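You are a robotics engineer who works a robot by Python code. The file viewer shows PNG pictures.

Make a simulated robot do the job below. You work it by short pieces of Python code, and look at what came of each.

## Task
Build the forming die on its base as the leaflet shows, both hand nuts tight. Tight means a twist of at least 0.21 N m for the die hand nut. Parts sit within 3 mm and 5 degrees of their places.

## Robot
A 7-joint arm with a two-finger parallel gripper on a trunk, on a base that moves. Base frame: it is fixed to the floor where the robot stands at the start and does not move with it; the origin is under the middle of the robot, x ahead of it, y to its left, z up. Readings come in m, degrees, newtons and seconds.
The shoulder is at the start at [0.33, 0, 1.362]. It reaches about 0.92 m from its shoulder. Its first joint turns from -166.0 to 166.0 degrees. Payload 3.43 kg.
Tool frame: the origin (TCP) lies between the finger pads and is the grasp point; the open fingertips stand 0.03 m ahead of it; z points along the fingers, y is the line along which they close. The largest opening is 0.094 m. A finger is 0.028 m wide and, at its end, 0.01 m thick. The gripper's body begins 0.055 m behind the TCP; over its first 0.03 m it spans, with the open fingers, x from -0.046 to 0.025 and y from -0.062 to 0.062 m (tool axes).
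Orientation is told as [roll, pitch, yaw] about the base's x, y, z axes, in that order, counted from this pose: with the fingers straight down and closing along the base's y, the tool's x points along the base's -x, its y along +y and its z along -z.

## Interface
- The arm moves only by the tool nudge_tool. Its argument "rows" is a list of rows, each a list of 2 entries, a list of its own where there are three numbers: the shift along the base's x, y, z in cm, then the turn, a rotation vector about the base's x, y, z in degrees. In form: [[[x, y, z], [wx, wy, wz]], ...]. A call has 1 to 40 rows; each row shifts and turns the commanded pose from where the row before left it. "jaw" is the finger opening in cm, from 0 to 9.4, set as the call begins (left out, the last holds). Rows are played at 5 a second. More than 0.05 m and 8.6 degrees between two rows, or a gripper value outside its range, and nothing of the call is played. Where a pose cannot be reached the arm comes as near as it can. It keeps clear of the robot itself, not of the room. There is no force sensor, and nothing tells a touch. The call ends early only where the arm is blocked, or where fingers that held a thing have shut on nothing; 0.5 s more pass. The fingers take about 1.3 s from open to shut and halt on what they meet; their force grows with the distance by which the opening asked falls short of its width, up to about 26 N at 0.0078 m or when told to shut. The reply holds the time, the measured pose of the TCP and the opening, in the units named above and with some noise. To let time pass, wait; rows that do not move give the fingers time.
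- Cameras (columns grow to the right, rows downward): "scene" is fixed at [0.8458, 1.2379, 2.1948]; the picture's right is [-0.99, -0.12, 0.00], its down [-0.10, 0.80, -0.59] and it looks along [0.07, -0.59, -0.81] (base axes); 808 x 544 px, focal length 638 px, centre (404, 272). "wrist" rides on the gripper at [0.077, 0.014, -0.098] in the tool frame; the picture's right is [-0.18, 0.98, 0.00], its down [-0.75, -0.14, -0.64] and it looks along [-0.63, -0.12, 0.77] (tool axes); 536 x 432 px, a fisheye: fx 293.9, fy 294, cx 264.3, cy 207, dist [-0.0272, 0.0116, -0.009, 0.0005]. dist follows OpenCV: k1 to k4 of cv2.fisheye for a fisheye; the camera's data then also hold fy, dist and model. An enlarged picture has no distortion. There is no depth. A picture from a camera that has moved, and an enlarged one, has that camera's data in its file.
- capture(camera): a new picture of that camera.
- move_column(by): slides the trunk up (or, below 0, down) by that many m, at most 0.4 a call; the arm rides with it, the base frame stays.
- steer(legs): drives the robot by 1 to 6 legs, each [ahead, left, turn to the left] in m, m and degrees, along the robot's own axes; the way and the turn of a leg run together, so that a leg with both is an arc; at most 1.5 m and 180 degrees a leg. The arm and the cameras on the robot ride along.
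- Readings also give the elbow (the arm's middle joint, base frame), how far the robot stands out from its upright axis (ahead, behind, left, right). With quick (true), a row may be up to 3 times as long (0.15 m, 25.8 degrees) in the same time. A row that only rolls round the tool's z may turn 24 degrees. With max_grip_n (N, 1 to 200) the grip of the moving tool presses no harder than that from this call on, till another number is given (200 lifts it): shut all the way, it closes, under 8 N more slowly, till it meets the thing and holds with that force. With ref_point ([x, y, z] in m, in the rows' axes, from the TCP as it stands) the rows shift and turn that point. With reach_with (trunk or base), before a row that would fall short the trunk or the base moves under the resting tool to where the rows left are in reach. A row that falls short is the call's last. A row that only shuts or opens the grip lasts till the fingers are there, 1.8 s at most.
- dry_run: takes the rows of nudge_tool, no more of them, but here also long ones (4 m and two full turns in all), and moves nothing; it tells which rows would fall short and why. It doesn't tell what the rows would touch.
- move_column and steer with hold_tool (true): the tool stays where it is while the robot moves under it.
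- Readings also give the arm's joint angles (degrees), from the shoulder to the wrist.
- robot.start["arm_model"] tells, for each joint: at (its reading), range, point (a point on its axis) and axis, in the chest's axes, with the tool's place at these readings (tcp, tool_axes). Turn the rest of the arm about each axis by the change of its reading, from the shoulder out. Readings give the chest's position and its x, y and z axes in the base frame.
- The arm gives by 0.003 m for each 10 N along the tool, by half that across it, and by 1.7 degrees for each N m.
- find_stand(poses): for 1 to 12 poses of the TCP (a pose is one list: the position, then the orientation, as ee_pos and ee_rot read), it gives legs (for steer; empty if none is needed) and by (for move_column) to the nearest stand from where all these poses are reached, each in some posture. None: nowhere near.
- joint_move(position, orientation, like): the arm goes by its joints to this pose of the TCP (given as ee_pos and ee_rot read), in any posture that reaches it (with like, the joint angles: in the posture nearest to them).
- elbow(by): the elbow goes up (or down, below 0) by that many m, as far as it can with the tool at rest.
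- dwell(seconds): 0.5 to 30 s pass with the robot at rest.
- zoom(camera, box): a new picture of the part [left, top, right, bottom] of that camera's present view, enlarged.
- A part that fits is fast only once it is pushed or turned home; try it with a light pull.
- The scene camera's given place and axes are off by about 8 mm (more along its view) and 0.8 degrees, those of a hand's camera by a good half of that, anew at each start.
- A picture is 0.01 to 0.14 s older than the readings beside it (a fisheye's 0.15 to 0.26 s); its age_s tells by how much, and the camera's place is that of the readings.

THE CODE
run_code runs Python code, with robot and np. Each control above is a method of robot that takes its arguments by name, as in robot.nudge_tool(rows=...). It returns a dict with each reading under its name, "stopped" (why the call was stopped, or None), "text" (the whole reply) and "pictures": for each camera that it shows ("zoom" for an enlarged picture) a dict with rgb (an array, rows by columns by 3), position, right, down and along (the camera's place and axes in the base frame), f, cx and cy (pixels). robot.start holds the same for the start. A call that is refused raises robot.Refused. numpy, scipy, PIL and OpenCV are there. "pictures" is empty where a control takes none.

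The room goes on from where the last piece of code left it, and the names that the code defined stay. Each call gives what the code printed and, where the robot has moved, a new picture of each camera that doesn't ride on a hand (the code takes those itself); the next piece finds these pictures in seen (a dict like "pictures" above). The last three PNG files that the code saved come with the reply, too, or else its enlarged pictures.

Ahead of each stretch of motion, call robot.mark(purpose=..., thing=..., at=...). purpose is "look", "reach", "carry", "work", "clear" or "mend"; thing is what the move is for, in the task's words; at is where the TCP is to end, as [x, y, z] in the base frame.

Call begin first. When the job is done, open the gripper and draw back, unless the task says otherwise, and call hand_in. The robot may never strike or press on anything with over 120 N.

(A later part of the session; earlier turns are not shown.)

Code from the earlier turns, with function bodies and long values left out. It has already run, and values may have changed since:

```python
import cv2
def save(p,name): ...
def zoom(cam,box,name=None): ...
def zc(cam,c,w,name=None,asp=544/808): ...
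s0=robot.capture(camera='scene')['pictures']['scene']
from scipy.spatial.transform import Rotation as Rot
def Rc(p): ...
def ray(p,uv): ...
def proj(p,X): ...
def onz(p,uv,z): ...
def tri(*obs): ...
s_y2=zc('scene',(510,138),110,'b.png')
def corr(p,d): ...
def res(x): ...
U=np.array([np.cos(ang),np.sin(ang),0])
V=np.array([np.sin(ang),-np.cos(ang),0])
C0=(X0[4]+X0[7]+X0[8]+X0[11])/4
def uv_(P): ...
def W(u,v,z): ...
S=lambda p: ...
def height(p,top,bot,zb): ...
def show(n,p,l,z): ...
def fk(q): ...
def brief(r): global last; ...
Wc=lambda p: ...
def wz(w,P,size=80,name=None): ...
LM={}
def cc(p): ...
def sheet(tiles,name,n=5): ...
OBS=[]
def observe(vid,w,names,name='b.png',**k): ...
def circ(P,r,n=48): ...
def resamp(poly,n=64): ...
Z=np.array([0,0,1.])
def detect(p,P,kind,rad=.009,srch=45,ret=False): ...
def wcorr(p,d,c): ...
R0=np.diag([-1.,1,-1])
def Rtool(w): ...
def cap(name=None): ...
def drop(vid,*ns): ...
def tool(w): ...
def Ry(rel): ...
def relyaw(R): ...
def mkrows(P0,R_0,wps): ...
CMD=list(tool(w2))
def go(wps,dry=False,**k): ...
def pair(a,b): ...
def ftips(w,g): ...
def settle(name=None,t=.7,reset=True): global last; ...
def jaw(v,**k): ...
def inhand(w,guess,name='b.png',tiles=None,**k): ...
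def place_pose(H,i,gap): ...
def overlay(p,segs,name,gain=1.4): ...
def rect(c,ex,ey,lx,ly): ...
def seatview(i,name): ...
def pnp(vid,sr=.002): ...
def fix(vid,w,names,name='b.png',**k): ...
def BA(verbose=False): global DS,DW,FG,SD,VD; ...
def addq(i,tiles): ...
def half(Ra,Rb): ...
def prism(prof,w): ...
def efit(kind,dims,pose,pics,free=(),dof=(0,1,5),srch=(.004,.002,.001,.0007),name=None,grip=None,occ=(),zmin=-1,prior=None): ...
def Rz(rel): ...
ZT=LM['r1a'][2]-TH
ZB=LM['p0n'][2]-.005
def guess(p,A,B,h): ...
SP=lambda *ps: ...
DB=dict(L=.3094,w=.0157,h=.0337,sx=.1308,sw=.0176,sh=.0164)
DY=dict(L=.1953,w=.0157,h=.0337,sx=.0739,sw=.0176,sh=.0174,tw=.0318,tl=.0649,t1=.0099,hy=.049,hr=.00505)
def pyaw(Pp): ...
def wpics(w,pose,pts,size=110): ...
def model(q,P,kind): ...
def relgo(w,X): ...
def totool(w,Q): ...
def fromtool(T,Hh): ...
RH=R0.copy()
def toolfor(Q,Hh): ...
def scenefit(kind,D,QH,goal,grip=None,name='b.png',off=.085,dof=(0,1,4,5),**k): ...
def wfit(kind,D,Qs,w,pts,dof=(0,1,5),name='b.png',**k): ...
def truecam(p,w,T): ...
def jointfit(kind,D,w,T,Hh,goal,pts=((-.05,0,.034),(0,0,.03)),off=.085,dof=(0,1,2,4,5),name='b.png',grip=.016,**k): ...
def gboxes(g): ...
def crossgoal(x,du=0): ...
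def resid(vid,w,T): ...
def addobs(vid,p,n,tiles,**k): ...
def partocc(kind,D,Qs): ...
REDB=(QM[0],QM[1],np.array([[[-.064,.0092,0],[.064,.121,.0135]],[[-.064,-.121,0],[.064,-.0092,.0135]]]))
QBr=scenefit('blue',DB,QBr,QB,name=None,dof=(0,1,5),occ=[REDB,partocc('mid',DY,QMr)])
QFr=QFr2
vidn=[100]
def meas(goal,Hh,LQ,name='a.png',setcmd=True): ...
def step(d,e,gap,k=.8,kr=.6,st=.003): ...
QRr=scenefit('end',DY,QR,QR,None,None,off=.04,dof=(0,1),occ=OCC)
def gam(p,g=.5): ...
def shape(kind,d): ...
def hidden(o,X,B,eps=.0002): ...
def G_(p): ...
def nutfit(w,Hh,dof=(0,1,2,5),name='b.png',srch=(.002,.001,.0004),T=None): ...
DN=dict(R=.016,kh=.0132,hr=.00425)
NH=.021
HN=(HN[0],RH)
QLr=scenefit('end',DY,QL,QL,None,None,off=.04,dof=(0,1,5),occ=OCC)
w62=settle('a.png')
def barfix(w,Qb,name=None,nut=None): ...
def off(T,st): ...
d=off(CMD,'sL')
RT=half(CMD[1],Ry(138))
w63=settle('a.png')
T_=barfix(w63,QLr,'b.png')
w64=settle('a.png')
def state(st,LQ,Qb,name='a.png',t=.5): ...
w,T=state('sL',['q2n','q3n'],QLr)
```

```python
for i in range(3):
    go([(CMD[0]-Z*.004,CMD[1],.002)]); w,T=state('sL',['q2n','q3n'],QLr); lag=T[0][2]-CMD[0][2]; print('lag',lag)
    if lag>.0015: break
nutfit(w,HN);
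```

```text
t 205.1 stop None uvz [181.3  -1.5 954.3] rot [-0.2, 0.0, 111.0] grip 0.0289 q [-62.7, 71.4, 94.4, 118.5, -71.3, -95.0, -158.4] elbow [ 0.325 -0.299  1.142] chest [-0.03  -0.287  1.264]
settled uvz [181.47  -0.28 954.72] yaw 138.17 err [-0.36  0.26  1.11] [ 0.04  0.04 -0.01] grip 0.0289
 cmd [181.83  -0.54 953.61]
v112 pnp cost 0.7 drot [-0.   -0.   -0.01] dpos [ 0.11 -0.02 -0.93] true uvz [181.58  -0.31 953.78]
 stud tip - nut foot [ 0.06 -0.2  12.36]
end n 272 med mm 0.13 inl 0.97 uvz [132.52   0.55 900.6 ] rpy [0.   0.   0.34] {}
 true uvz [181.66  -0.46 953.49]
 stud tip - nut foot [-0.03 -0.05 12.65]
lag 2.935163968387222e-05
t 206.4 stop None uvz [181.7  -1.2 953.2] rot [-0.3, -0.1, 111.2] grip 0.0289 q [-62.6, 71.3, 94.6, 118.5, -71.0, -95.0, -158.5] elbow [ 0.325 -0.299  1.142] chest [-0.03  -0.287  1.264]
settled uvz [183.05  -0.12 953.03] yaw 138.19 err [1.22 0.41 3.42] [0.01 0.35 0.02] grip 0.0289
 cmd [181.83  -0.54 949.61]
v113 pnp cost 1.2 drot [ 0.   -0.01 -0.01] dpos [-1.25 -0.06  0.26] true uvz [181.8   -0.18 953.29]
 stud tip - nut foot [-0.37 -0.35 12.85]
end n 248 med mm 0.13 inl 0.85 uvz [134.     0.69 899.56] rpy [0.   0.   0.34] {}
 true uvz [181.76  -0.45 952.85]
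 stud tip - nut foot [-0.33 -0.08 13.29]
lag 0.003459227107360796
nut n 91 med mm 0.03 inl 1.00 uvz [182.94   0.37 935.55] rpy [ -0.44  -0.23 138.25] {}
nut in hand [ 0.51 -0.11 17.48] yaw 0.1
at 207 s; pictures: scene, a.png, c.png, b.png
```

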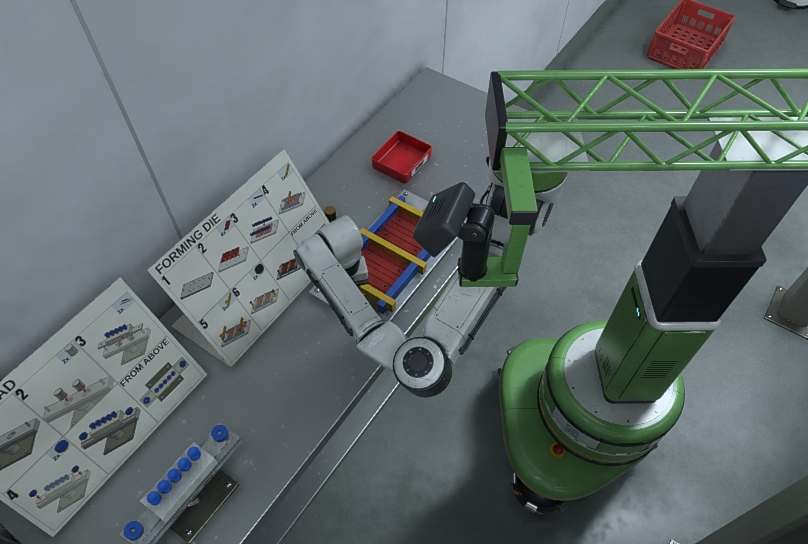

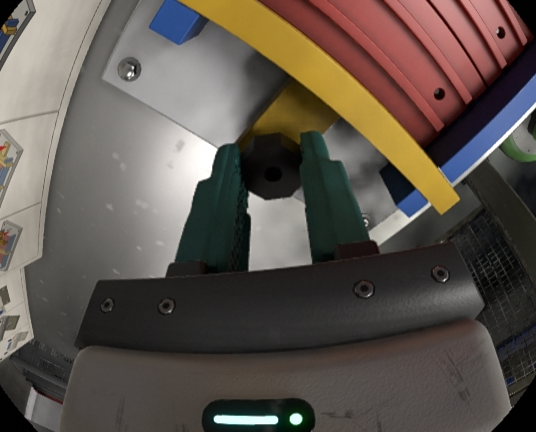

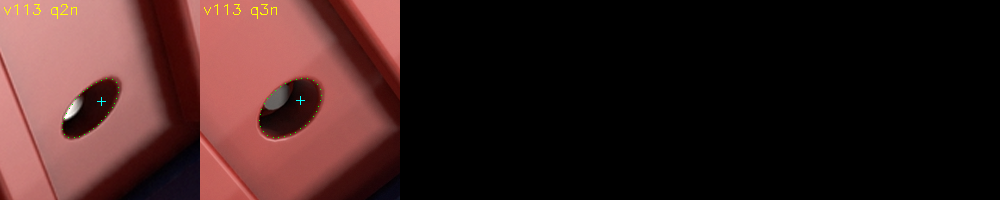

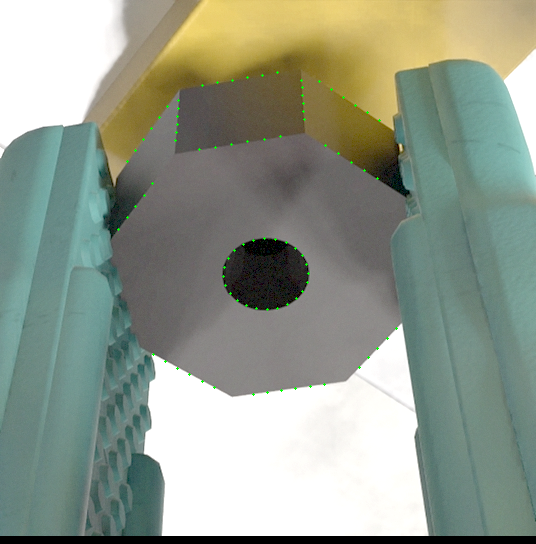

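```python
def roll(deg,st=22.5,dry=False,**k):
    n=int(np.ceil(abs(deg)/st-1e-6)); rows=[[[0,0,0],[0,0,deg/n]]]*n
    if dry: print(robot.dry_run(rows=rows)['text']); return
    r=brief(robot.nudge_tool(rows=rows,**k)); CMD[1]=Rot.from_euler('z',deg,degrees=True).as_matrix()@CMD[1]
    if r['stopped']: print(r['text'])
    return r
roll(-315,dry=True)
robot.mark(purpose='work',thing='first die hand nut',at=(LM['sL']+Z*.0205).tolist())
roll(-135); w,T=state('sL',['q2n','q3n','q2f','q3f'],QLr); nutfit(w,HN);
```

```text
every row is in reach
t 208.6 stop None uvz [182.8   0.2 951.7] rot [-0.2, -0.1, -24.1] grip 0.0289 q [-59.7, 84.9, 103.9, 117.8, -78.9, -79.9, -27.2] elbow [ 0.34  -0.283  1.22 ] chest [-0.031 -0.287  1.263]
settled uvz [181.88   1.52 952.03] yaw 2.93 err [0.05 2.06 2.42] [-0.36 -0.   -0.24] grip 0.0289
 cmd [181.83  -0.54 949.61]
v114 pnp cost 1.4 drot [0.01 0.   0.01] dpos [-0.15 -0.82  0.22] true uvz [181.73   0.7  952.25]
 stud tip - nut foot [ 0.14 -0.67 13.89]
end n 135 med mm 0.05 inl 0.99 uvz [132.81   1.38 898.95] rpy [0.   0.   0.34] {}
 true uvz [181.77   0.51 952.45]
 stud tip - nut foot [ 0.09 -0.48 13.69]
nut n 83 med mm 0.03 inl 1.00 uvz [181.69   1.21 934.43] rpy [-0.21 -0.35  3.04] {}
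nut in hand [ 0.43 -0.11 17.6 ] yaw 0.1
at 209 s; pictures: scene, a.png, c.png, b.png
```

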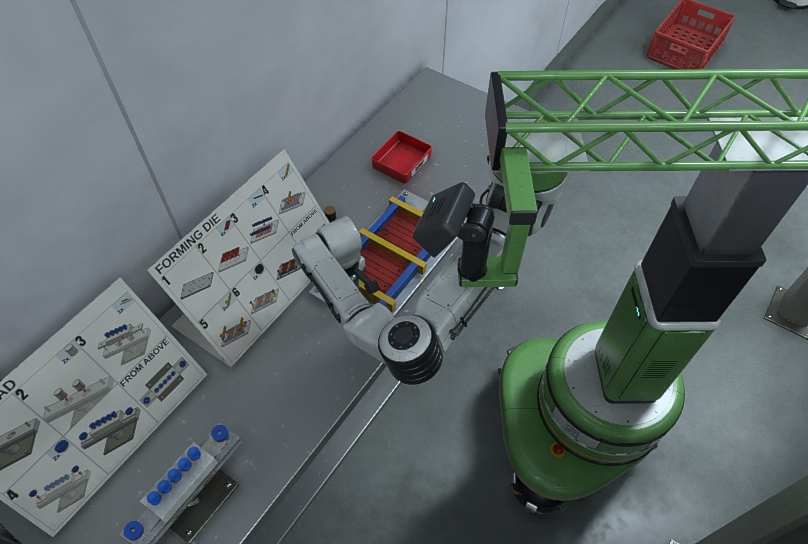

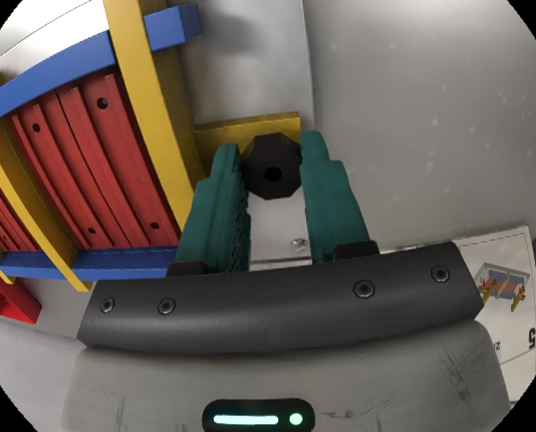

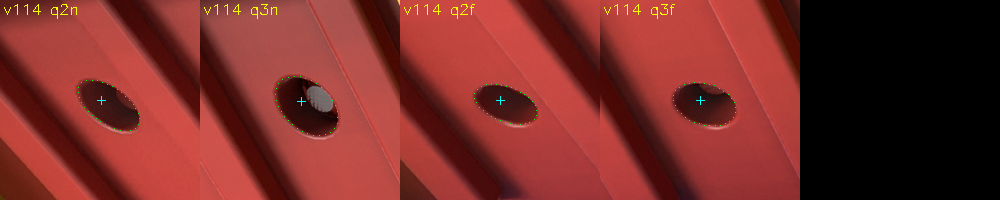

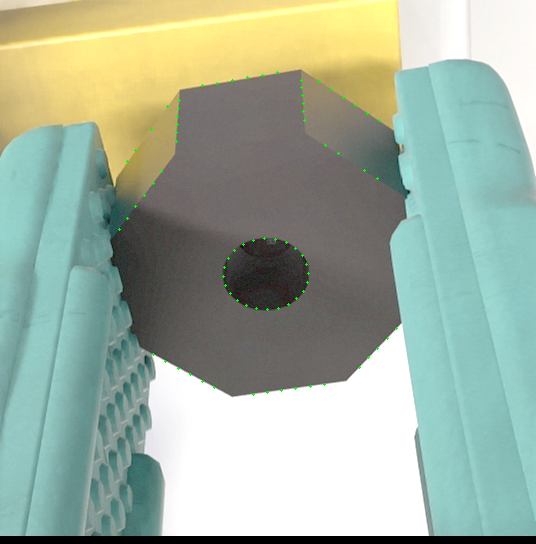

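```python
roll(-180); w,T=state('sL',['q2n','q3n','q2f','q3f'],QLr); z1=T[0][2]
c=LM['sL'].copy(); c[2]=z1+.002
go([(c,CMD[1],.0025)]); w,T=state('sL',['q2n','q3n','q2f','q3f'],QLr); print('rise',T[0][2]-z1); nutfit(w,HN);
```

```text
t 211.0 stop None uvz [181.4  -0.4 951.1] rot [-0.1, -0.1, 155.8] grip 0.0289 q [-59.6, 84.4, 103.5, 117.9, -78.6, -81.0, 152.8] elbow [ 0.34  -0.283  1.22 ] chest [-0.03  -0.287  1.262]
settled uvz [181.83  -0.87 952.22] yaw 182.86 err [-0.   -0.33  2.61] [ 0.21 -0.01 -0.31] grip 0.0289
 cmd [181.83  -0.54 949.61]
v115 pnp cost 0.9 drot [-0.   -0.01 -0.  ] dpos [-0.36  0.64 -0.45] true uvz [181.47  -0.23 951.77]
 stud tip - nut foot [-0.13 -0.08 14.38]
end n 81 med mm 0.05 inl 0.91 uvz [132.31  -1.36 897.8 ] rpy [0.   0.   0.34] {}
 true uvz [182.23   0.86 953.8 ]
 stud tip - nut foot [-0.89 -1.18 12.35]
t 212.3 stop None uvz [181.4  -0.4 951.1] rot [-0.2, -0.2, 156.0] grip 0.0289 q [-59.6, 84.4, 103.5, 117.9, -78.6, -81.1, 152.5] elbow [ 0.34  -0.282  1.214] chest [-0.03  -0.287  1.262]
settled uvz [181.74  -0.81 952.29] yaw 183.05 err [ 0.14 -0.71 -2.49] [ 0.25  0.03 -0.13] grip 0.0289
 cmd [181.6   -0.09 954.78]
v116 pnp cost 1.2 drot [-0.   -0.01 -0.  ] dpos [-0.34  0.57 -0.53] true uvz [181.4   -0.23 951.76]
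 stud tip - nut foot [-0.09 -0.05 14.38]
end n 89 med mm 0.05 inl 0.92 uvz [132.16  -1.49 897.55] rpy [0.   0.   0.34] {}
 true uvz [182.29   1.05 954.12]
 stud tip - nut foot [-0.99 -1.33 12.02]
rise 0.00015999794736931694
nut n 88 med mm 0.04 inl 1.00 uvz [181.93  -0.46 934.72] rpy [ -0.24  -0.24 183.21] {}
nut in hand [ 0.44 -0.09 17.57] yaw 0.2
at 213 s; pictures: scene, a.png, c.png, b.png
```

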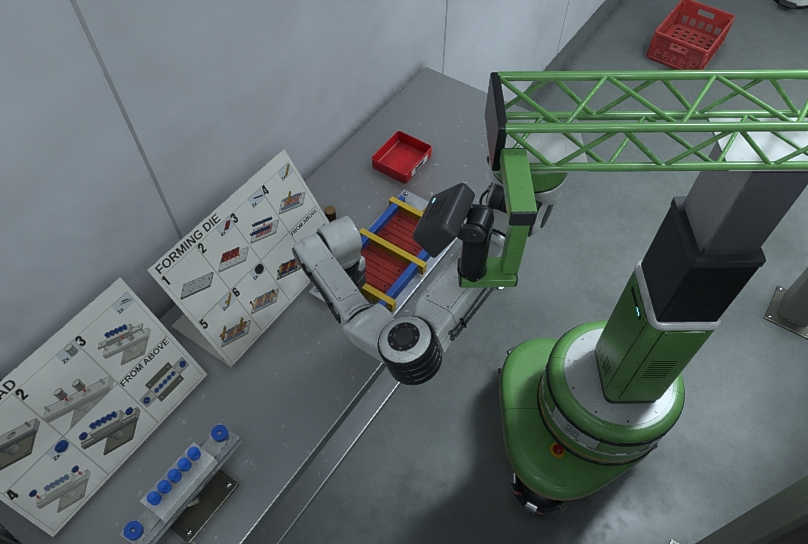

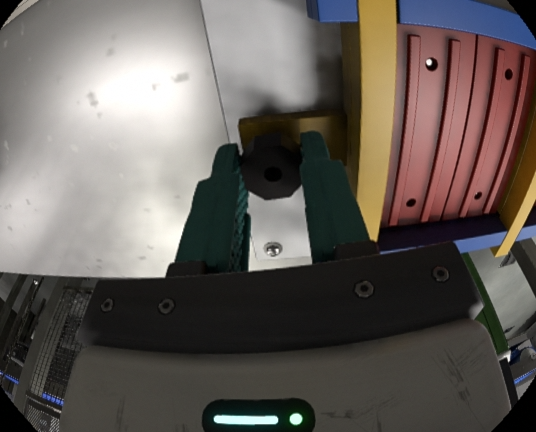

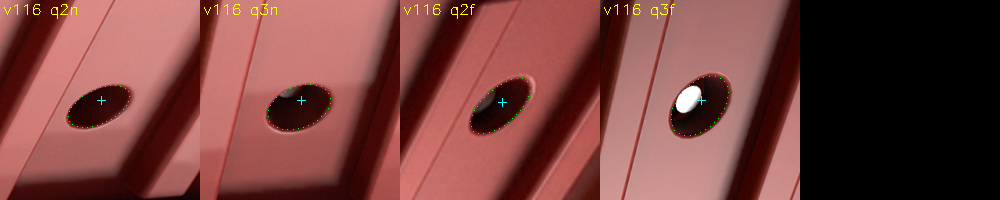

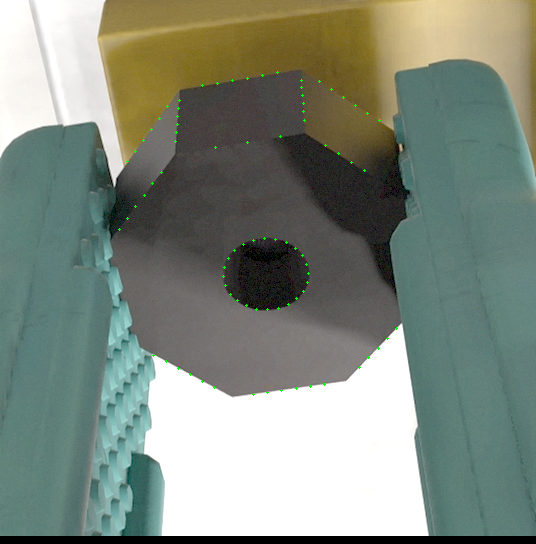

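```python
LQ=['q2n','q3n','q2f','q3f']
go([(CMD[0]-Z*.0035,CMD[1],.004)])
def regrip(dz,back=315):
    jaw(3.9); assert last['grip_width']>.037
    n=int(np.ceil(back/22.5-1e-6)); r=brief(robot.nudge_tool(rows=[[[0,0,0],[0,0,back/n]]]*n+([[[0,0,dz*100],[0,0,0]]] if dz else []))); assert not r['stopped']
    CMD[:]=[CMD[0]+Z*dz,Rot.from_euler('z',back,degrees=True).as_matrix()@CMD[1]]
    jaw(0)
def nutstate(st,LQ):
    global HN
    w,T=state(st,LQ,None); H_=nutfit(w,(HN[0],RH)); top=T[0]+T[1]@H_[0]; print('>> nut top uvz',(uv_(top)*1e3).round(2),'gap to tab %.2f'%((top[2]-NH-ZB-.010)*1e3),'grip',last['grip_width']); HN=(H_[0],RH); return w,T
regrip(0); nutstate('sL',LQ)
roll(-315); nutstate('sL',LQ);
```

```text
t 213.2 stop None uvz [181.4  -0.4 951.1] rot [-0.2, -0.2, 156.0] grip 0.0289 q [-59.6, 84.3, 103.5, 117.9, -78.5, -81.1, 152.5] elbow [ 0.34  -0.282  1.214] chest [-0.03  -0.287  1.262]
t 214.1 stop None uvz [181.    0.1 951.1] rot [-0.2, -0.2, 156.0] grip 0.0388 q [-59.4, 84.4, 103.4, 117.8, -78.6, -81.1, 152.5] elbow [ 0.34  -0.281  1.216] chest [-0.03  -0.287  1.262]
t 217.5 stop None uvz [181.1  -1.4 951.6] rot [0.2, -0.1, 111.1] grip 0.0388 q [-63.3, 65.3, 90.5, 118.4, -67.9, -101.2, -155.9] elbow [ 0.306 -0.301  1.106] chest [-0.029 -0.286  1.263]
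t 218.4 stop None uvz [182.4  -0.8 952. ] rot [0.2, -0.1, 111.1] grip 0.0287 q [-63.2, 65.3, 90.4, 118.4, -67.9, -101.3, -155.9] elbow [ 0.308 -0.299  1.108] chest [-0.029 -0.286  1.263]
settled uvz [182.79   0.08 952.54] yaw 138.26 err [1.19 0.17 1.26] [ 0.4  -0.12  0.08] grip 0.0287
 cmd [181.6   -0.09 951.28]
v117 pnp cost 0.3 drot [-0. -0. -0.] dpos [-1.31  0.49 -0.08] true uvz [181.47   0.57 952.46]
 stud tip - nut foot [ 0.27 -0.84 13.68]
nut n 91 med mm 0.03 inl 1.00 uvz [182.99  -0.11 934.38] rpy [  0.17  -0.21 138.12] {}
nut in hand [-0.21 -0.08 18.16] yaw -0.1
>> nut top uvz [181.68   0.38 934.3 ] gap to tab 3.93 grip 0.0287
t 222.2 stop None uvz [182.7   0.1 951.1] rot [0.1, -0.1, 155.7] grip 0.0287 q [-59.5, 84.9, 104.1, 117.6, -78.9, -80.1, 153.0] elbow [ 0.343 -0.283  1.22 ] chest [-0.029 -0.286  1.262]
settled uvz [182.24   0.53 951.12] yaw 182.91 err [ 0.64  0.63 -0.16] [ 0.11 -0.37 -0.27] grip 0.0287
 cmd [181.6   -0.09 951.28]
v118 pnp cost 0.4 drot [-0.    0.   -0.01] dpos [-0.61 -0.28  0.01] true uvz [181.63   0.25 951.13]
 stud tip - nut foot [ 0.02 -0.06 15.57]
nut n 86 med mm 0.03 inl 1.00 uvz [182.26   0.26 932.91] rpy [  0.17  -0.12 182.72] {}
nut in hand [-0.24 -0.09 18.21] yaw -0.2
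>> nut top uvz [181.65  -0.02 932.93] gap to tab 2.56 grip 0.0287
at 223 s; pictures: scene, a.png, c.png, b.png
```

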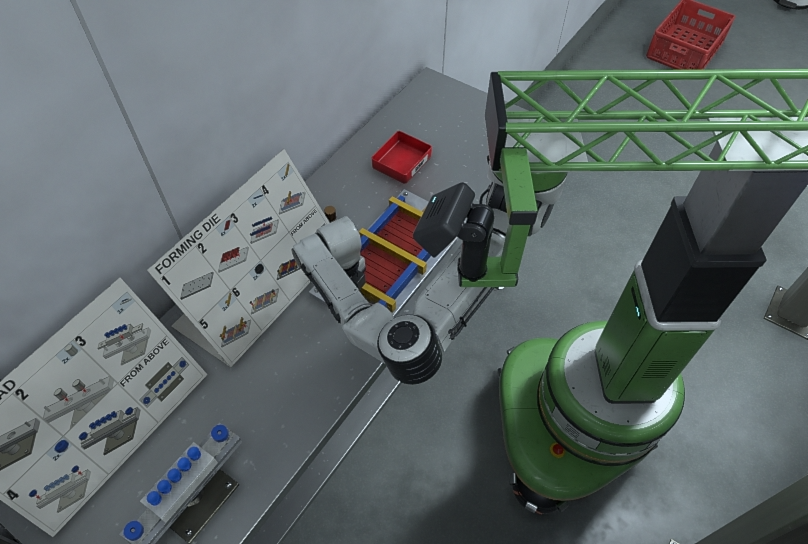

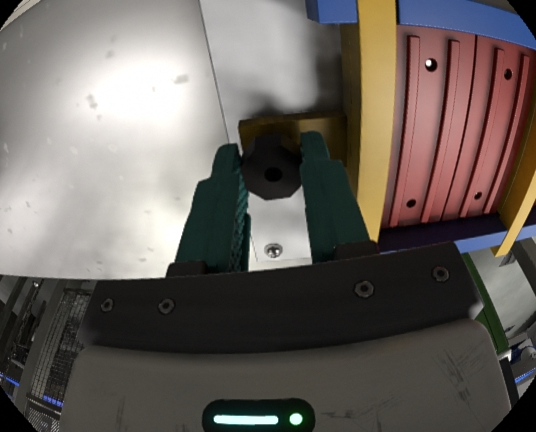

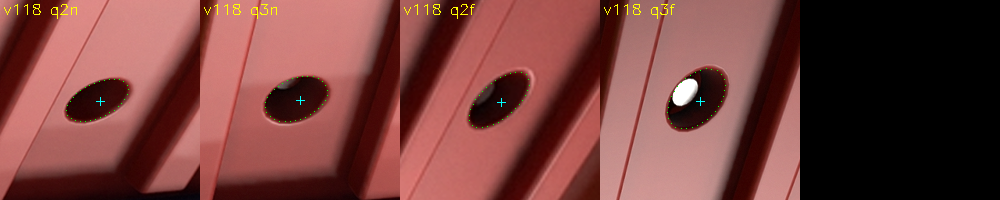

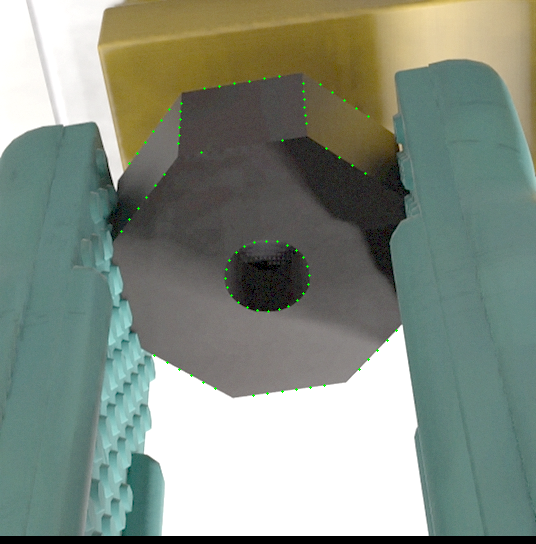

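```python
regrip(-.0015); roll(-315); nutstate('sL',LQ)
assert last['grip_width']<.0292
regrip(-.0013); nutstate('sL',LQ); roll(-135); nutstate('sL',LQ);
```

```text
t 223.4 stop None uvz [182.6   0.4 952.4] rot [0.2, -0.1, 155.8] grip 0.039 q [-59.5, 84.9, 103.9, 117.6, -79.0, -80.1, 152.9] elbow [ 0.34  -0.284  1.22 ] chest [-0.029 -0.286  1.262]
t 226.8 stop None uvz [182.2  -1.3 951.1] rot [0.3, -0.1, 110.9] grip 0.039 q [-63.5, 62.7, 88.8, 118.5, -66.2, -103.7, -154.4] elbow [ 0.303 -0.302  1.093] chest [-0.03  -0.287  1.263]
t 227.8 stop None uvz [182.5  -1.2 950.7] rot [0.2, -0.1, 110.9] grip 0.0288 q [-63.5, 62.7, 88.8, 118.5, -66.1, -103.7, -154.3] elbow [ 0.303 -0.302  1.093] chest [-0.029 -0.287  1.263]
t 231.1 stop None uvz [181.5   0.3 948.2] rot [0.0, 0.0, 155.7] grip 0.0288 q [-59.7, 83.8, 103.7, 117.7, -78.0, -80.9, 153.1] elbow [ 0.339 -0.285  1.212] chest [-0.029 -0.287  1.263]
settled uvz [182.01   0.24 948.72] yaw 182.71 err [ 0.41  0.34 -1.06] [ 0.01 -0.18 -0.46] grip 0.0288
 cmd [181.6   -0.09 949.78]
v119 pnp cost 0.7 drot [0.   0.   0.01] dpos [-0.47  0.3   0.25] true uvz [181.55   0.55 948.97]
 stud tip - nut foot [-0.03 -0.39 17.78]
nut n 84 med mm 0.03 inl 1.00 uvz [182.09  -0.12 931.71] rpy [ -0.01  -0.01 182.47] {}
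nut in hand [-0.36 -0.09 17.01] yaw -0.2
>> nut top uvz [181.62   0.18 931.96] gap to tab 1.59 grip 0.0288
t 232.4 stop None uvz [181.1   0.4 949.8] rot [-0.1, 0.0, 156.1] grip 0.0386 q [-59.6, 83.8, 103.5, 117.8, -78.1, -81.1, 152.6] elbow [ 0.339 -0.284  1.216] chest [-0.03  -0.287  1.263]
t 235.7 stop None uvz [181.   -0.7 950.8] rot [0.1, -0.2, 111.2] grip 0.0386 q [-63.3, 64.5, 90.2, 118.4, -67.2, -101.8, -155.5] elbow [ 0.307 -0.304  1.102] chest [-0.029 -0.287  1.263]
t 236.4 stop None uvz [181.3  -0.6 950.4] rot [0.1, -0.2, 111.3] grip 0.0285 q [-63.3, 64.5, 90.2, 118.3, -67.1, -101.8, -155.5] elbow [ 0.307 -0.304  1.102] chest [-0.03  -0.287  1.263]
settled uvz [180.51   0.9  948.5 ] yaw 138.2 err [-1.09  1.    0.02] [ 0.2  -0.09  0.03] grip 0.0285
 cmd [181.6   -0.09 948.48]
v120 pnp cost 0.2 drot [ 0. -0.  0.] dpos [ 0.79 -0.26  1.04] true uvz [181.3    0.65 949.54]
 stud tip - nut foot [-0.04 -0.49 16.02]
nut n 89 med mm 0.03 inl 1.00 uvz [180.72   0.7  931.37] rpy [  0.01  -0.08 137.61] {}
nut in hand [-0.27 -0.02 17.13] yaw -0.6
>> nut top uvz [181.51   0.44 932.41] gap to tab 2.04 grip 0.0285
t 238.6 stop None uvz [182.2  -0.8 949.7] rot [-0.1, 0.0, -24.1] grip 0.0285 q [-60.7, 80.7, 101.5, 117.9, -76.3, -84.3, -26.3] elbow [ 0.341 -0.289  1.194] chest [-0.029 -0.287  1.263]
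settled uvz [182.07   0.59 947.58] yaw 3.03 err [ 0.47  0.68 -0.9 ] [-0.14  0.28 -0.15] grip 0.0285
 cmd [181.6   -0.09 948.48]
v121 pnp cost 0.7 drot [ 0.  0. -0.] dpos [-0.43 -0.71  1.39] true uvz [181.64  -0.11 948.97]
 stud tip - nut foot [-0.1  -0.35 16.69]
nut n 81 med mm 0.03 inl 1.00 uvz [182.05   1.03 930.21] rpy [ 0.08 -0.15  2.35] {}
nut in hand [-0.39 -0.07 17.37] yaw -0.7
>> nut top uvz [181.62   0.33 931.6 ] gap to tab 1.23 grip 0.0285
at 239 s; pictures: scene, a.png, c.png, b.png
```

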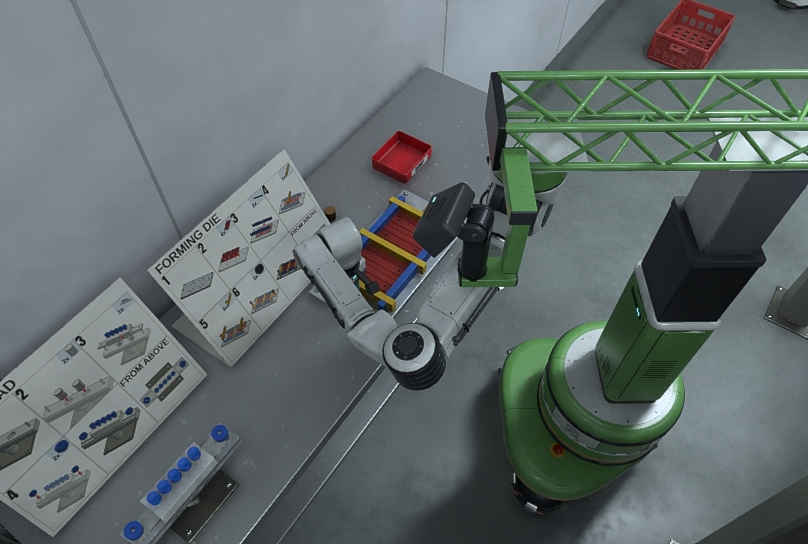

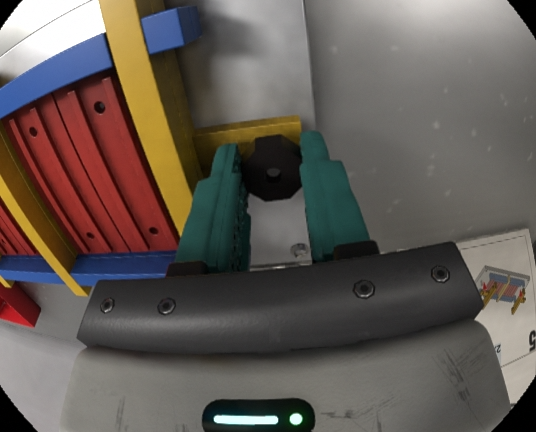

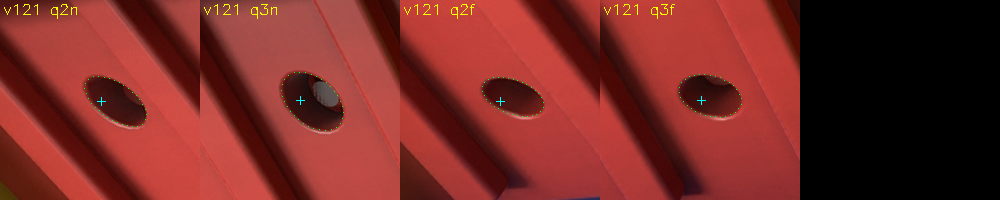

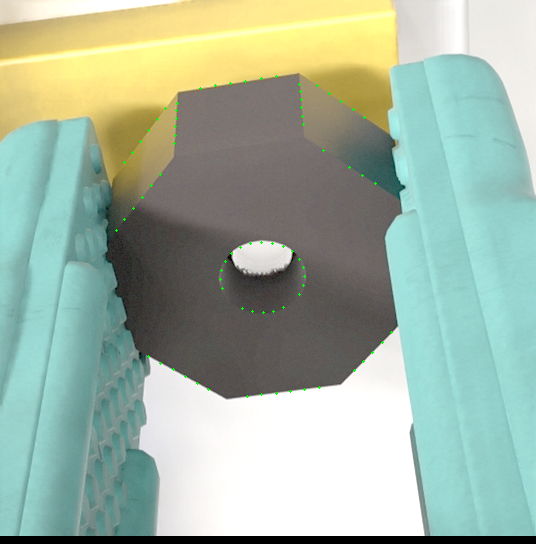

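```python
def nutstate(st,LQ):
    global HN,LAG
    w,T=state(st,LQ,None); H_=nutfit(w,(HN[0],RH)); top=T[0]+T[1]@H_[0]
    wl=Rot.from_matrix(tool(w)[1]@CMD[1].T).as_rotvec(degrees=True)[2]; nl=Rot.from_matrix(R0@H_[1]).as_rotvec(degrees=True)[2]; LAG=(wl,nl)
    print('>> nut top uvz',(uv_(top)*1e3).round(2),'gap to tab %.2f'%((top[2]-NH-ZB-.010)*1e3),'grip',last['grip_width'],'wrist lag %.2f nut lag %.2f'%LAG); HN=(H_[0],RH); return w,T
def tight(): return LAG[0]>.15 or LAG[1]>1.0
tot=1080
for k in range(2):
    roll(-90); tot+=90; nutstate('sL',LQ)
    if tight(): break
else:
    regrip(-.0011)
    for k in range(7):
        roll(-45); tot+=45; nutstate('sL',LQ)
        if tight(): break
print(tot)
```

```text
t 240.2 stop None uvz [182.5  -0.5 949.4] rot [0.1, 0.0, -114.0] grip 0.0285 q [-59.7, 84.1, 103.9, 117.6, -78.3, -80.6, 62.9] elbow [ 0.342 -0.282  1.217] chest [-0.029 -0.287  1.263]
settled uvz [180.65  -0.31 947.88] yaw -87.07 err [-0.95 -0.22 -0.6 ] [-0.09 -0.04 -0.24] grip 0.0285
 cmd [181.6   -0.09 948.48]
v122 pnp cost 283.1 drot [ 0.02 -0.01  0.09] dpos [ 8.18 -0.86  2.19] true uvz [188.83  -1.17 950.07]
 stud tip - nut foot [-6.8   1.21 15.84]
nut n 89 med mm 0.03 inl 1.00 uvz [180.36  -0.38 930.73] rpy [ -0.11  -0.04 -87.67] {}
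nut in hand [-0.27 -0.05 17.16] yaw -0.6
>> nut top uvz [188.54  -1.24 932.92] gap to tab 2.55 grip 0.0285 wrist lag -0.24 nut lag -0.61
t 242.0 stop None uvz [181.9  -1.1 949.3] rot [0.0, 0.0, 155.7] grip 0.0285 q [-59.3, 84.8, 104.4, 117.6, -78.5, -79.8, 152.6] elbow [ 0.342 -0.284  1.219] chest [-0.029 -0.287  1.263]
settled uvz [182.09  -0.45 948.66] yaw 182.8 err [ 0.49 -0.36  0.18] [ 0.1  -0.03 -0.37] grip 0.0285
 cmd [181.6   -0.09 948.48]
v123 pnp cost 1.4 drot [ 0.   -0.01  0.01] dpos [-0.65  1.05 -0.38] true uvz [181.45   0.6  948.28]
 stud tip - nut foot [ 0.01 -0.35 17.41]
nut n 86 med mm 0.03 inl 1.00 uvz [182.21  -0.79 931.41] rpy [ -0.16  -0.09 182.12] {}
nut in hand [-0.31 -0.09 17.25] yaw -0.7
>> nut top uvz [181.56   0.26 931.04] gap to tab 0.67 grip 0.0285 wrist lag -0.37 nut lag -0.69
t 243.2 stop None uvz [181.3  -0.9 948. ] rot [0.1, -0.1, 155.8] grip 0.0386 q [-59.3, 84.8, 104.3, 117.7, -78.6, -79.9, 152.5] elbow [ 0.342 -0.284  1.219] chest [-0.03  -0.287  1.263]
t 246.5 stop None uvz [182.1  -0.4 948.3] rot [0.1, -0.2, 111.0] grip 0.0386 q [-63.2, 66.0, 91.6, 118.2, -67.9, -100.0, -156.0] elbow [ 0.31  -0.3    1.111] chest [-0.03  -0.287  1.262]
t 247.3 stop None uvz [182.3  -0.2 947.8] rot [0.1, -0.2, 111.0] grip 0.0289 q [-63.2, 65.9, 91.6, 118.2, -67.8, -100.0, -155.9] elbow [ 0.31  -0.3    1.111] chest [-0.03  -0.287  1.262]
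t 248.2 stop None uvz [181.9  -0.4 947.8] rot [0.1, -0.1, 65.9] grip 0.0288 q [-62.4, 72.1, 95.7, 118.1, -71.4, -93.6, -113.5] elbow [ 0.324 -0.3    1.143] chest [-0.03  -0.288  1.263]
settled uvz [181.11  -0.02 946.23] yaw 93.04 err [-0.49  0.07 -1.16] [ 0.19  0.31 -0.13] grip 0.0288
 cmd [181.6   -0.09 947.38]
v124 pnp cost 0.1 drot [-0. -0.  0.] dpos [0.22 0.66 0.25] true uvz [181.33   0.63 946.47]
 stud tip - nut foot [-0.25 -0.79 19.32]
nut n 90 med mm 0.03 inl 1.00 uvz [181.45   0.03 929.51] rpy [-0.01 -0.31 92.05] {}
nut in hand [-0.24 -0.06 16.72] yaw -1.0
>> nut top uvz [181.67   0.69 929.76] gap to tab -0.61 grip 0.0288 wrist lag -0.13 nut lag -0.99
t 249.5 stop None uvz [182.   -0.6 947.6] rot [0.0, -0.2, 20.9] grip 0.0288 q [-61.5, 77.1, 99.2, 118.0, -74.1, -88.0, -70.3] elbow [ 0.331 -0.293  1.173] chest [-0.03  -0.288  1.263]
settled uvz [181.11  -0.56 946.66] yaw 48.13 err [-0.48 -0.46 -0.72] [ 0.01  0.28 -0.04] grip 0.0288
 cmd [181.6   -0.09 947.38]
v125 pnp cost 1.0 drot [-0.    0.01 -0.01] dpos [0.39 0.42 0.75] true uvz [181.51  -0.14 947.4 ]
 stud tip - nut foot [-0.14 -0.25 17.86]
nut n 87 med mm 0.02 inl 1.00 uvz [181.28  -0.35 930.04] rpy [ 0.01 -0.19 47.11] {}
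nut in hand [-0.2  -0.05 16.62] yaw -1.0
>> nut top uvz [181.67   0.07 930.78] gap to tab 0.41 grip 0.0288 wrist lag -0.04 nut lag -1.02
t 250.8 stop None uvz [182.1  -0.6 947.5] rot [0.0, -0.2, -24.1] grip 0.0288 q [-60.5, 81.3, 102.1, 117.8, -76.5, -83.4, -26.4] elbow [ 0.337 -0.29   1.198] chest [-0.03  -0.288  1.263]
settled uvz [181.97   0.93 947.47] yaw 2.92 err [0.37 1.03 0.09] [-0.2   0.22 -0.25] grip 0.0288
 cmd [181.6   -0.09 947.38]
v126 pnp cost 0.7 drot [0.01 0.   0.01] dpos [-0.31 -0.85 -0.3 ] true uvz [181.65   0.08 947.17]
 stud tip - nut foot [-0.04 -0.51 17.99]
nut n 79 med mm 0.03 inl 1.00 uvz [181.96   1.15 930.89] rpy [ 0.02 -0.2   1.93] {}
nut in hand [-0.16 -0.02 16.58] yaw -1.0
>> nut top uvz [181.65   0.3  930.59] gap to tab 0.22 grip 0.0288 wrist lag -0.25 nut lag -0.99
t 252.0 stop None uvz [182.2  -0.6 947.3] rot [0.0, -0.2, -68.9] grip 0.0288 q [-60.2, 82.5, 103.0, 117.6, -77.2, -82.0, 18.2] elbow [ 0.339 -0.287  1.205] chest [-0.03  -0.288  1.263]
settled uvz [182.18   0.98 946.4 ] yaw -42.09 err [ 0.58  1.07 -0.99] [-0.27 -0.03 -0.27] grip 0.0288
 cmd [181.6   -0.09 947.38]
v127 pnp cost 206.9 drot [ 0.01 -0.    0.02] dpos [-8.26 -0.3  -5.92] true uvz [173.92   0.68 940.47]
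 stud tip - nut foot [ 7.91 -0.96 24.65]
nut n 81 med mm 0.03 inl 1.00 uvz [182.01   1.11 929.84] rpy [ -0.03  -0.21 -43.05] {}
nut in hand [-0.15 -0.03 16.55] yaw -1.0
>> nut top uvz [173.75   0.81 923.92] gap to tab -6.45 grip 0.0288 wrist lag -0.27 nut lag -0.96
t 253.4 stop None uvz [181.3   0.  946.7] rot [0.0, -0.2, -113.1] grip 0.0299 q [-60.0, 82.8, 103.4, 117.6, -77.4, -81.6, 62.2] elbow [ 0.34  -0.285  1.212] chest [-0.03  -0.288  1.264]
settled uvz [180.18  -0.63 946.71] yaw -86.26 err [-1.42 -0.54 -0.67] [-0.2  -0.15  0.56] grip 0.0298
 cmd [181.6   -0.09 947.38]
v128 pnp cost 365.3 drot [-0.02 -0.05 -0.06] dpos [13.86  2.2  10.88] true uvz [194.04   1.56 957.59]
 stud tip - nut foot [-12.16  -1.65   7.5 ]
nut n 89 med mm 0.03 inl 1.00 uvz [181.12  -0.73 930.2 ] rpy [ -0.02  -0.15 -78.94] {}
nut in hand [ 0.99 -0.03 16.5 ] yaw 7.3
>> nut top uvz [194.97   1.48 941.08] gap to tab 10.72 grip 0.0298 wrist lag 0.56 nut lag 7.32
1485
at 254 s; pictures: scene, a.png, c.png, b.png
```

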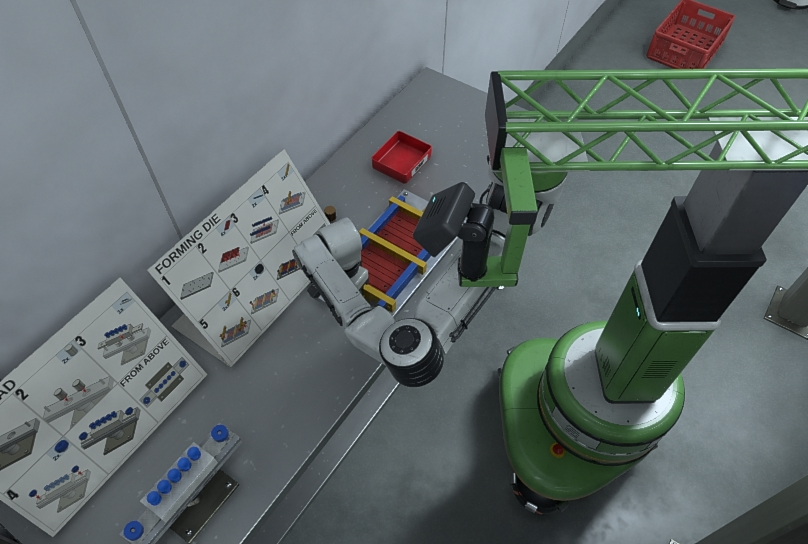

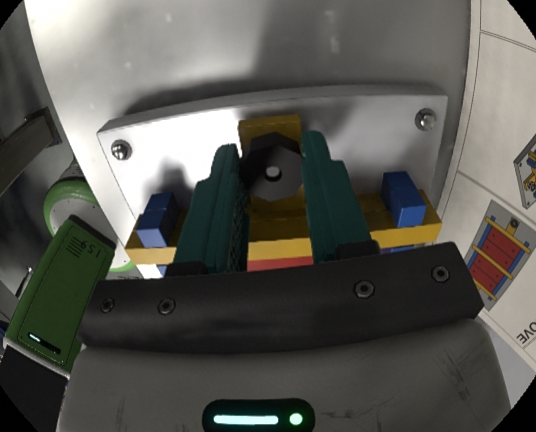

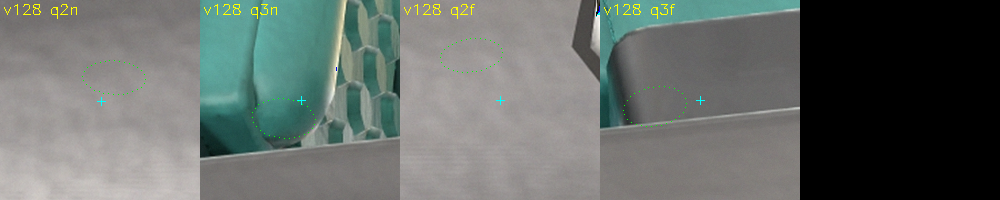

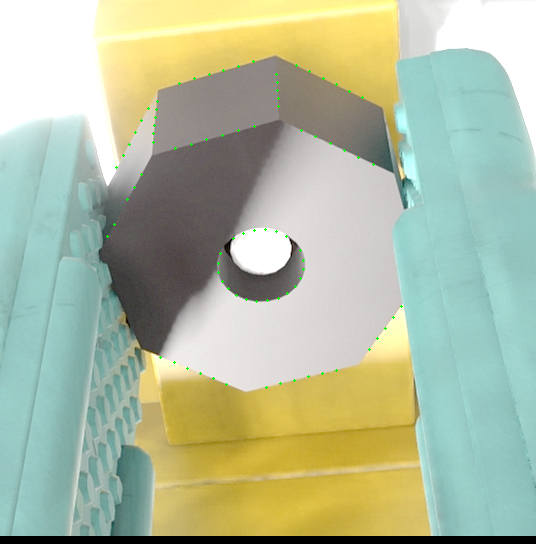

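```python
OBS[:]=[o for o in OBS if o[0] not in('v122','v127','v128')]
robot.mark(purpose='clear',thing='first die hand nut',at=(CMD[0]+Z*.05).tolist()); jaw(4.2)
P,R=CMD; N2=onz(S(s_y2),(447,435),ZT+.021); g=N2+Z*.0185; y=16.5
wp=[(P+Z*.02,R,.01),(P+Z*.038,R,.024),(P+Z*.052-U*.035,Ry(-80),.04),(W(-.15,.0,1.003),Ry(-30),.042),(g+Z*.07+U*.03+V*.01,Ry(y),.042),(g+Z*.032,Ry(y),.018)]
go(wp,dry=True); robot.mark(purpose='reach',thing='second die hand nut',at=g.tolist()); go(wp); w70=settle('a.png')
pn=wz(w70,N2,100); QN,_=efit('nut',DN,(N2,Rz(y)),[(G_(pn),Wc(pn))],dof=(0,1,5),srch=(.004,.002,.001,.0004),name='b.png'); print((uv_(QN[0])-uv_(tool(w70)[0]))*1e3)
p=zc('scene',proj(S(s0),W(.13,0,.91))[0],110); save(gam(p,.7),'c.png')
tiles=[]
for i in (0,1): addq(i,tiles)
```

```text
t 254.6 stop None uvz [181.1  -0.9 947.4] rot [-0.1, -0.2, -113.9] grip 0.0418 q [-59.9, 82.9, 103.3, 117.5, -77.6, -81.6, 62.9] elbow [ 0.34  -0.287  1.211] chest [-0.029 -0.288  1.264]
24 every row is in reach
t 259.9 stop None uvz [-469.2  -90.5  952.7] rot [0.3, -0.2, -10.8] grip 0.0418 q [52.3, 69.6, 84.8, 92.7, -69.6, -96.1, -123.7] elbow [-0.166  0.037  1.136] chest [-0.03  -0.288  1.263]
settled uvz [-471.68  -90.29  951.33] yaw 16.21 err [-0.85  0.59  0.59] [-0.21  0.29 -0.29] grip 0.0418
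nut n 115 med mm 0.04 inl 1.00 uvz [-472.2   -90.53  900.24] rpy [ 0.    0.   17.85] {}
[ -0.5268  -0.2422 -51.0922]
q0n [-0.76 -0.53  0.  ]
q0f [-0.48 -0.47  0.  ]
q1n [-0.47 -0.03  0.  ]
q1f [-0.41 -0.08 -0.  ]
at 260 s; pictures: scene, a.png, b.png, c.png
```

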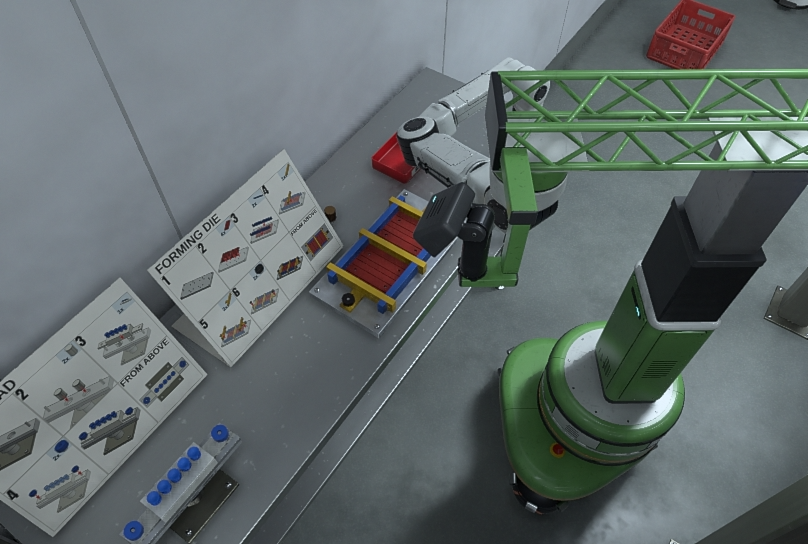

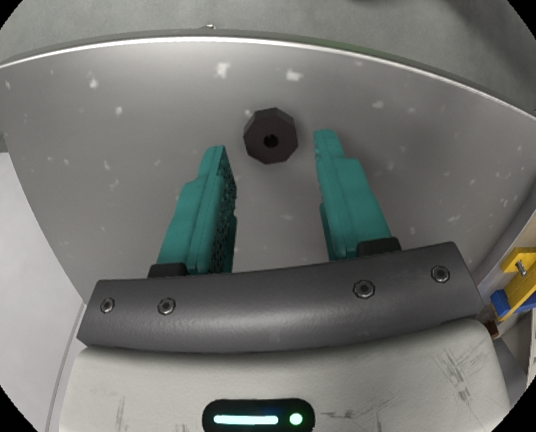

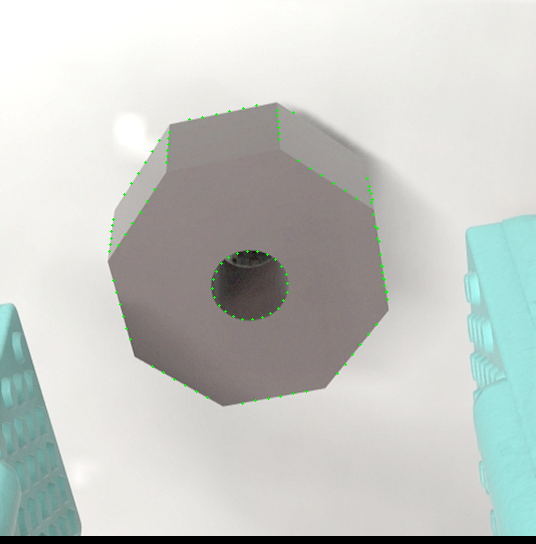

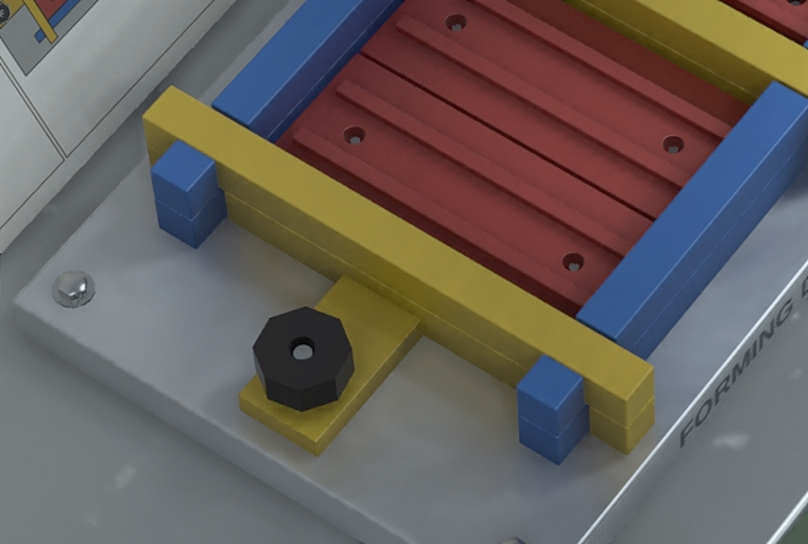

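```python
g=relgo(w70,QN[0]+Z*.0185); CMD[1]=tool(w70)[1]; RG=half(half(CMD[1],Ry(pyaw(QN))),Ry(pyaw(QN)))
go([(g+Z*.015,RG,.017),(g,RG,.008)]); jaw(0); w71=settle(t=.5); assert abs(last['grip_width']-.029)<.001
HN=nutfit(w71,(np.array([0,0,.018]),RH),name=None); HN=(HN[0],RH)
RT=Ry(23); T0=LM['sR']+Z*NH-RT@HN[0]; T=T0+Z*.008; P,R=CMD
robot.mark(purpose='carry',thing='second die hand nut',at=(T0-Z*.013).tolist())
wp=[(P+Z*.025,R,.013),(P+Z*.06+U*.02+V*.005,R,.022),(P+Z*.082+U*.07+V*.02,R,.03),(T+Z*.028-U*.025-V*.008,RT,.04),(T+Z*.012,RT,.02),(T,RT,.006)]
go(wp,dry=True); go(wp); w,T=state('sR',['q0n','q1n','q0f'],QRr,t=.7)
```

```text
t 261.5 stop None uvz [-472.4  -90.9  919.7] rot [0.1, 0.2, -9.6] grip 0.0418 q [52.0, 67.3, 87.1, 90.9, -67.6, -93.0, -123.7] elbow [-0.163  0.03   1.118] chest [-0.029 -0.287  1.262]
t 262.7 stop None uvz [-470.7  -91.5  920. ] rot [0.0, 0.2, -9.5] grip 0.029 q [51.8, 67.3, 87.1, 91.1, -67.5, -92.9, -123.8] elbow [-0.161  0.029  1.121] chest [-0.029 -0.287  1.262]
settled uvz [-470.49  -90.29  917.52] yaw 17.55 err [ 0.86  0.83 -0.63] [ 0.25 -0.17  0.12] grip 0.029
nut n 83 med mm 0.03 inl 1.00 uvz [-470.84  -91.11  899.  ] rpy [-0.03  0.22 17.56] {}
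nut in hand [ 0.82 -0.07 18.52] yaw 0.0
17 every row is in reach
t 267.0 stop None uvz [-176.3    3.8  975. ] rot [0.0, 0.2, -3.8] grip 0.029 q [-1.1, 74.4, 94.4, 124.8, -74.9, -95.3, -111.3] elbow [0.152 0.022 1.161] chest [-0.031 -0.288  1.263]
settled uvz [-177.29    4.16  975.33] yaw 23.27 err [-0.08  1.44  0.11] [ 0.2  -0.03  0.27] grip 0.029
 cmd [-177.21    2.72  975.22]
v129 pnp cost 0.9 drot [-0.    0.    0.01] dpos [ 0.04 -0.59  1.27] true uvz [-177.26    3.58  976.6 ]
 stud tip - nut foot [ 0.06 -0.72 -9.38]
end n 187 med mm 0.07 inl 1.00 uvz [-129.96    2.16  898.53] rpy [  0.     0.   180.33] {}
 true uvz [-176.51    3.62  976.18]
 stud tip - nut foot [-0.68 -0.76 -8.96]
at 268 s; pictures: scene, a.png, c.png
```

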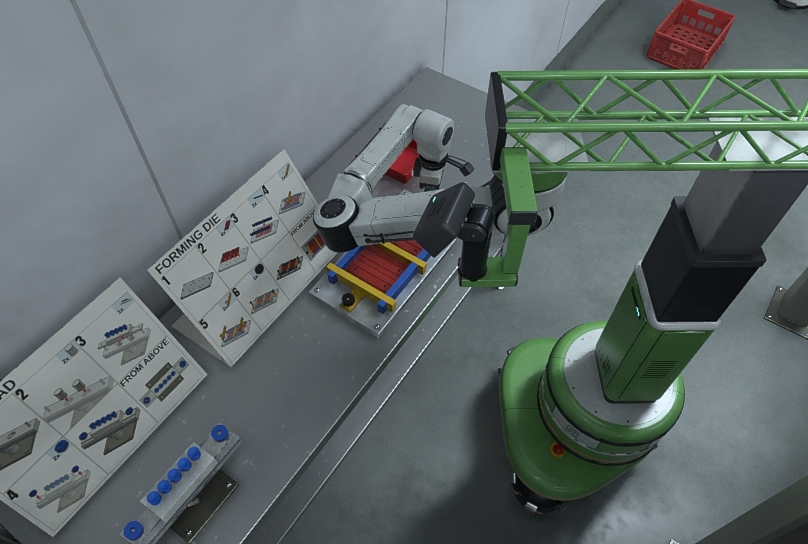

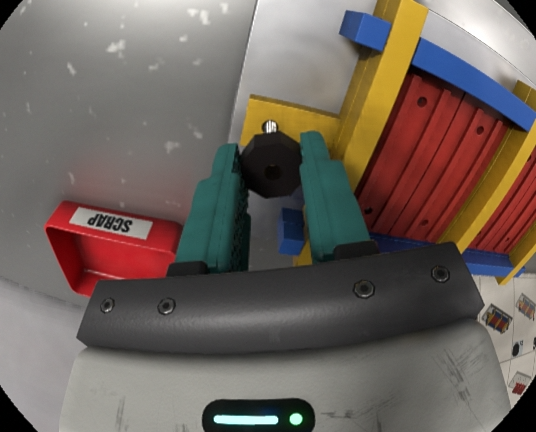

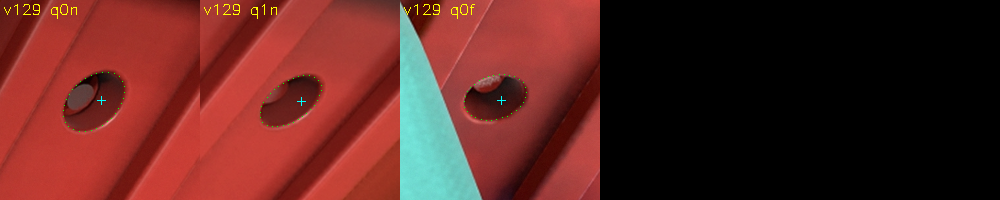

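```python
LQ=['q0n','q1n','q1f']
CMD[:]=T; d=off(T,'sR')
go([(CMD[0]+d*[.8,.8,1]+Z*.002,half(CMD[1],Ry(23.2)),.0025)]); w,T=state('sR',LQ,QRr)
Tp=pnp('v%d'%vidn[0],.0005); p=wz(w,LM['sR']-Z*.012,60); q=truecam(p,w,Tp); im=gam(p,.8).copy()
for zz in (.0183,.014):
    for x,y_ in proj(q,circ(LM['sR']-Z*zz,.004,24)): cv2.circle(im,(int(round(x)),int(round(y_))),1,(0,255,0),-1)
save(im,'b.png')
```

```text
stud tip - nut foot [-0.31 -0.74 -9.17]
t 268.6 stop None uvz [-177.5    2.4  968.9] rot [0.1, 0.2, -3.8] grip 0.029 q [-1.2, 73.8, 95.2, 124.6, -74.0, -94.9, -111.2] elbow [0.152 0.016 1.156] chest [-0.031 -0.288  1.263]
settled uvz [-177.48    3.05  969.46] yaw 23.29 err [-0.34  0.04  0.24] [ 0.07 -0.05  0.05] grip 0.029
 cmd [-177.13    3.    969.22]
v130 pnp cost 2.4 drot [0.01 0.01 0.  ] dpos [ 0.1   0.15 -0.01] true uvz [-177.38    3.2   969.45]
 stud tip - nut foot [ 0.2  -0.36 -2.23]
end n 176 med mm 0.09 inl 1.00 uvz [-129.83    1.48  899.64] rpy [  0.     0.   180.33] {}
 true uvz [-176.83    3.18  969.2 ]
 stud tip - nut foot [-0.34 -0.35 -1.99]
v130 pnp cost 2.4 drot [0.01 0.01 0.  ] dpos [ 0.1   0.15 -0.01] true uvz [-177.38    3.2   969.45]
at 269 s; pictures: scene, a.png, c.png, b.png
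```

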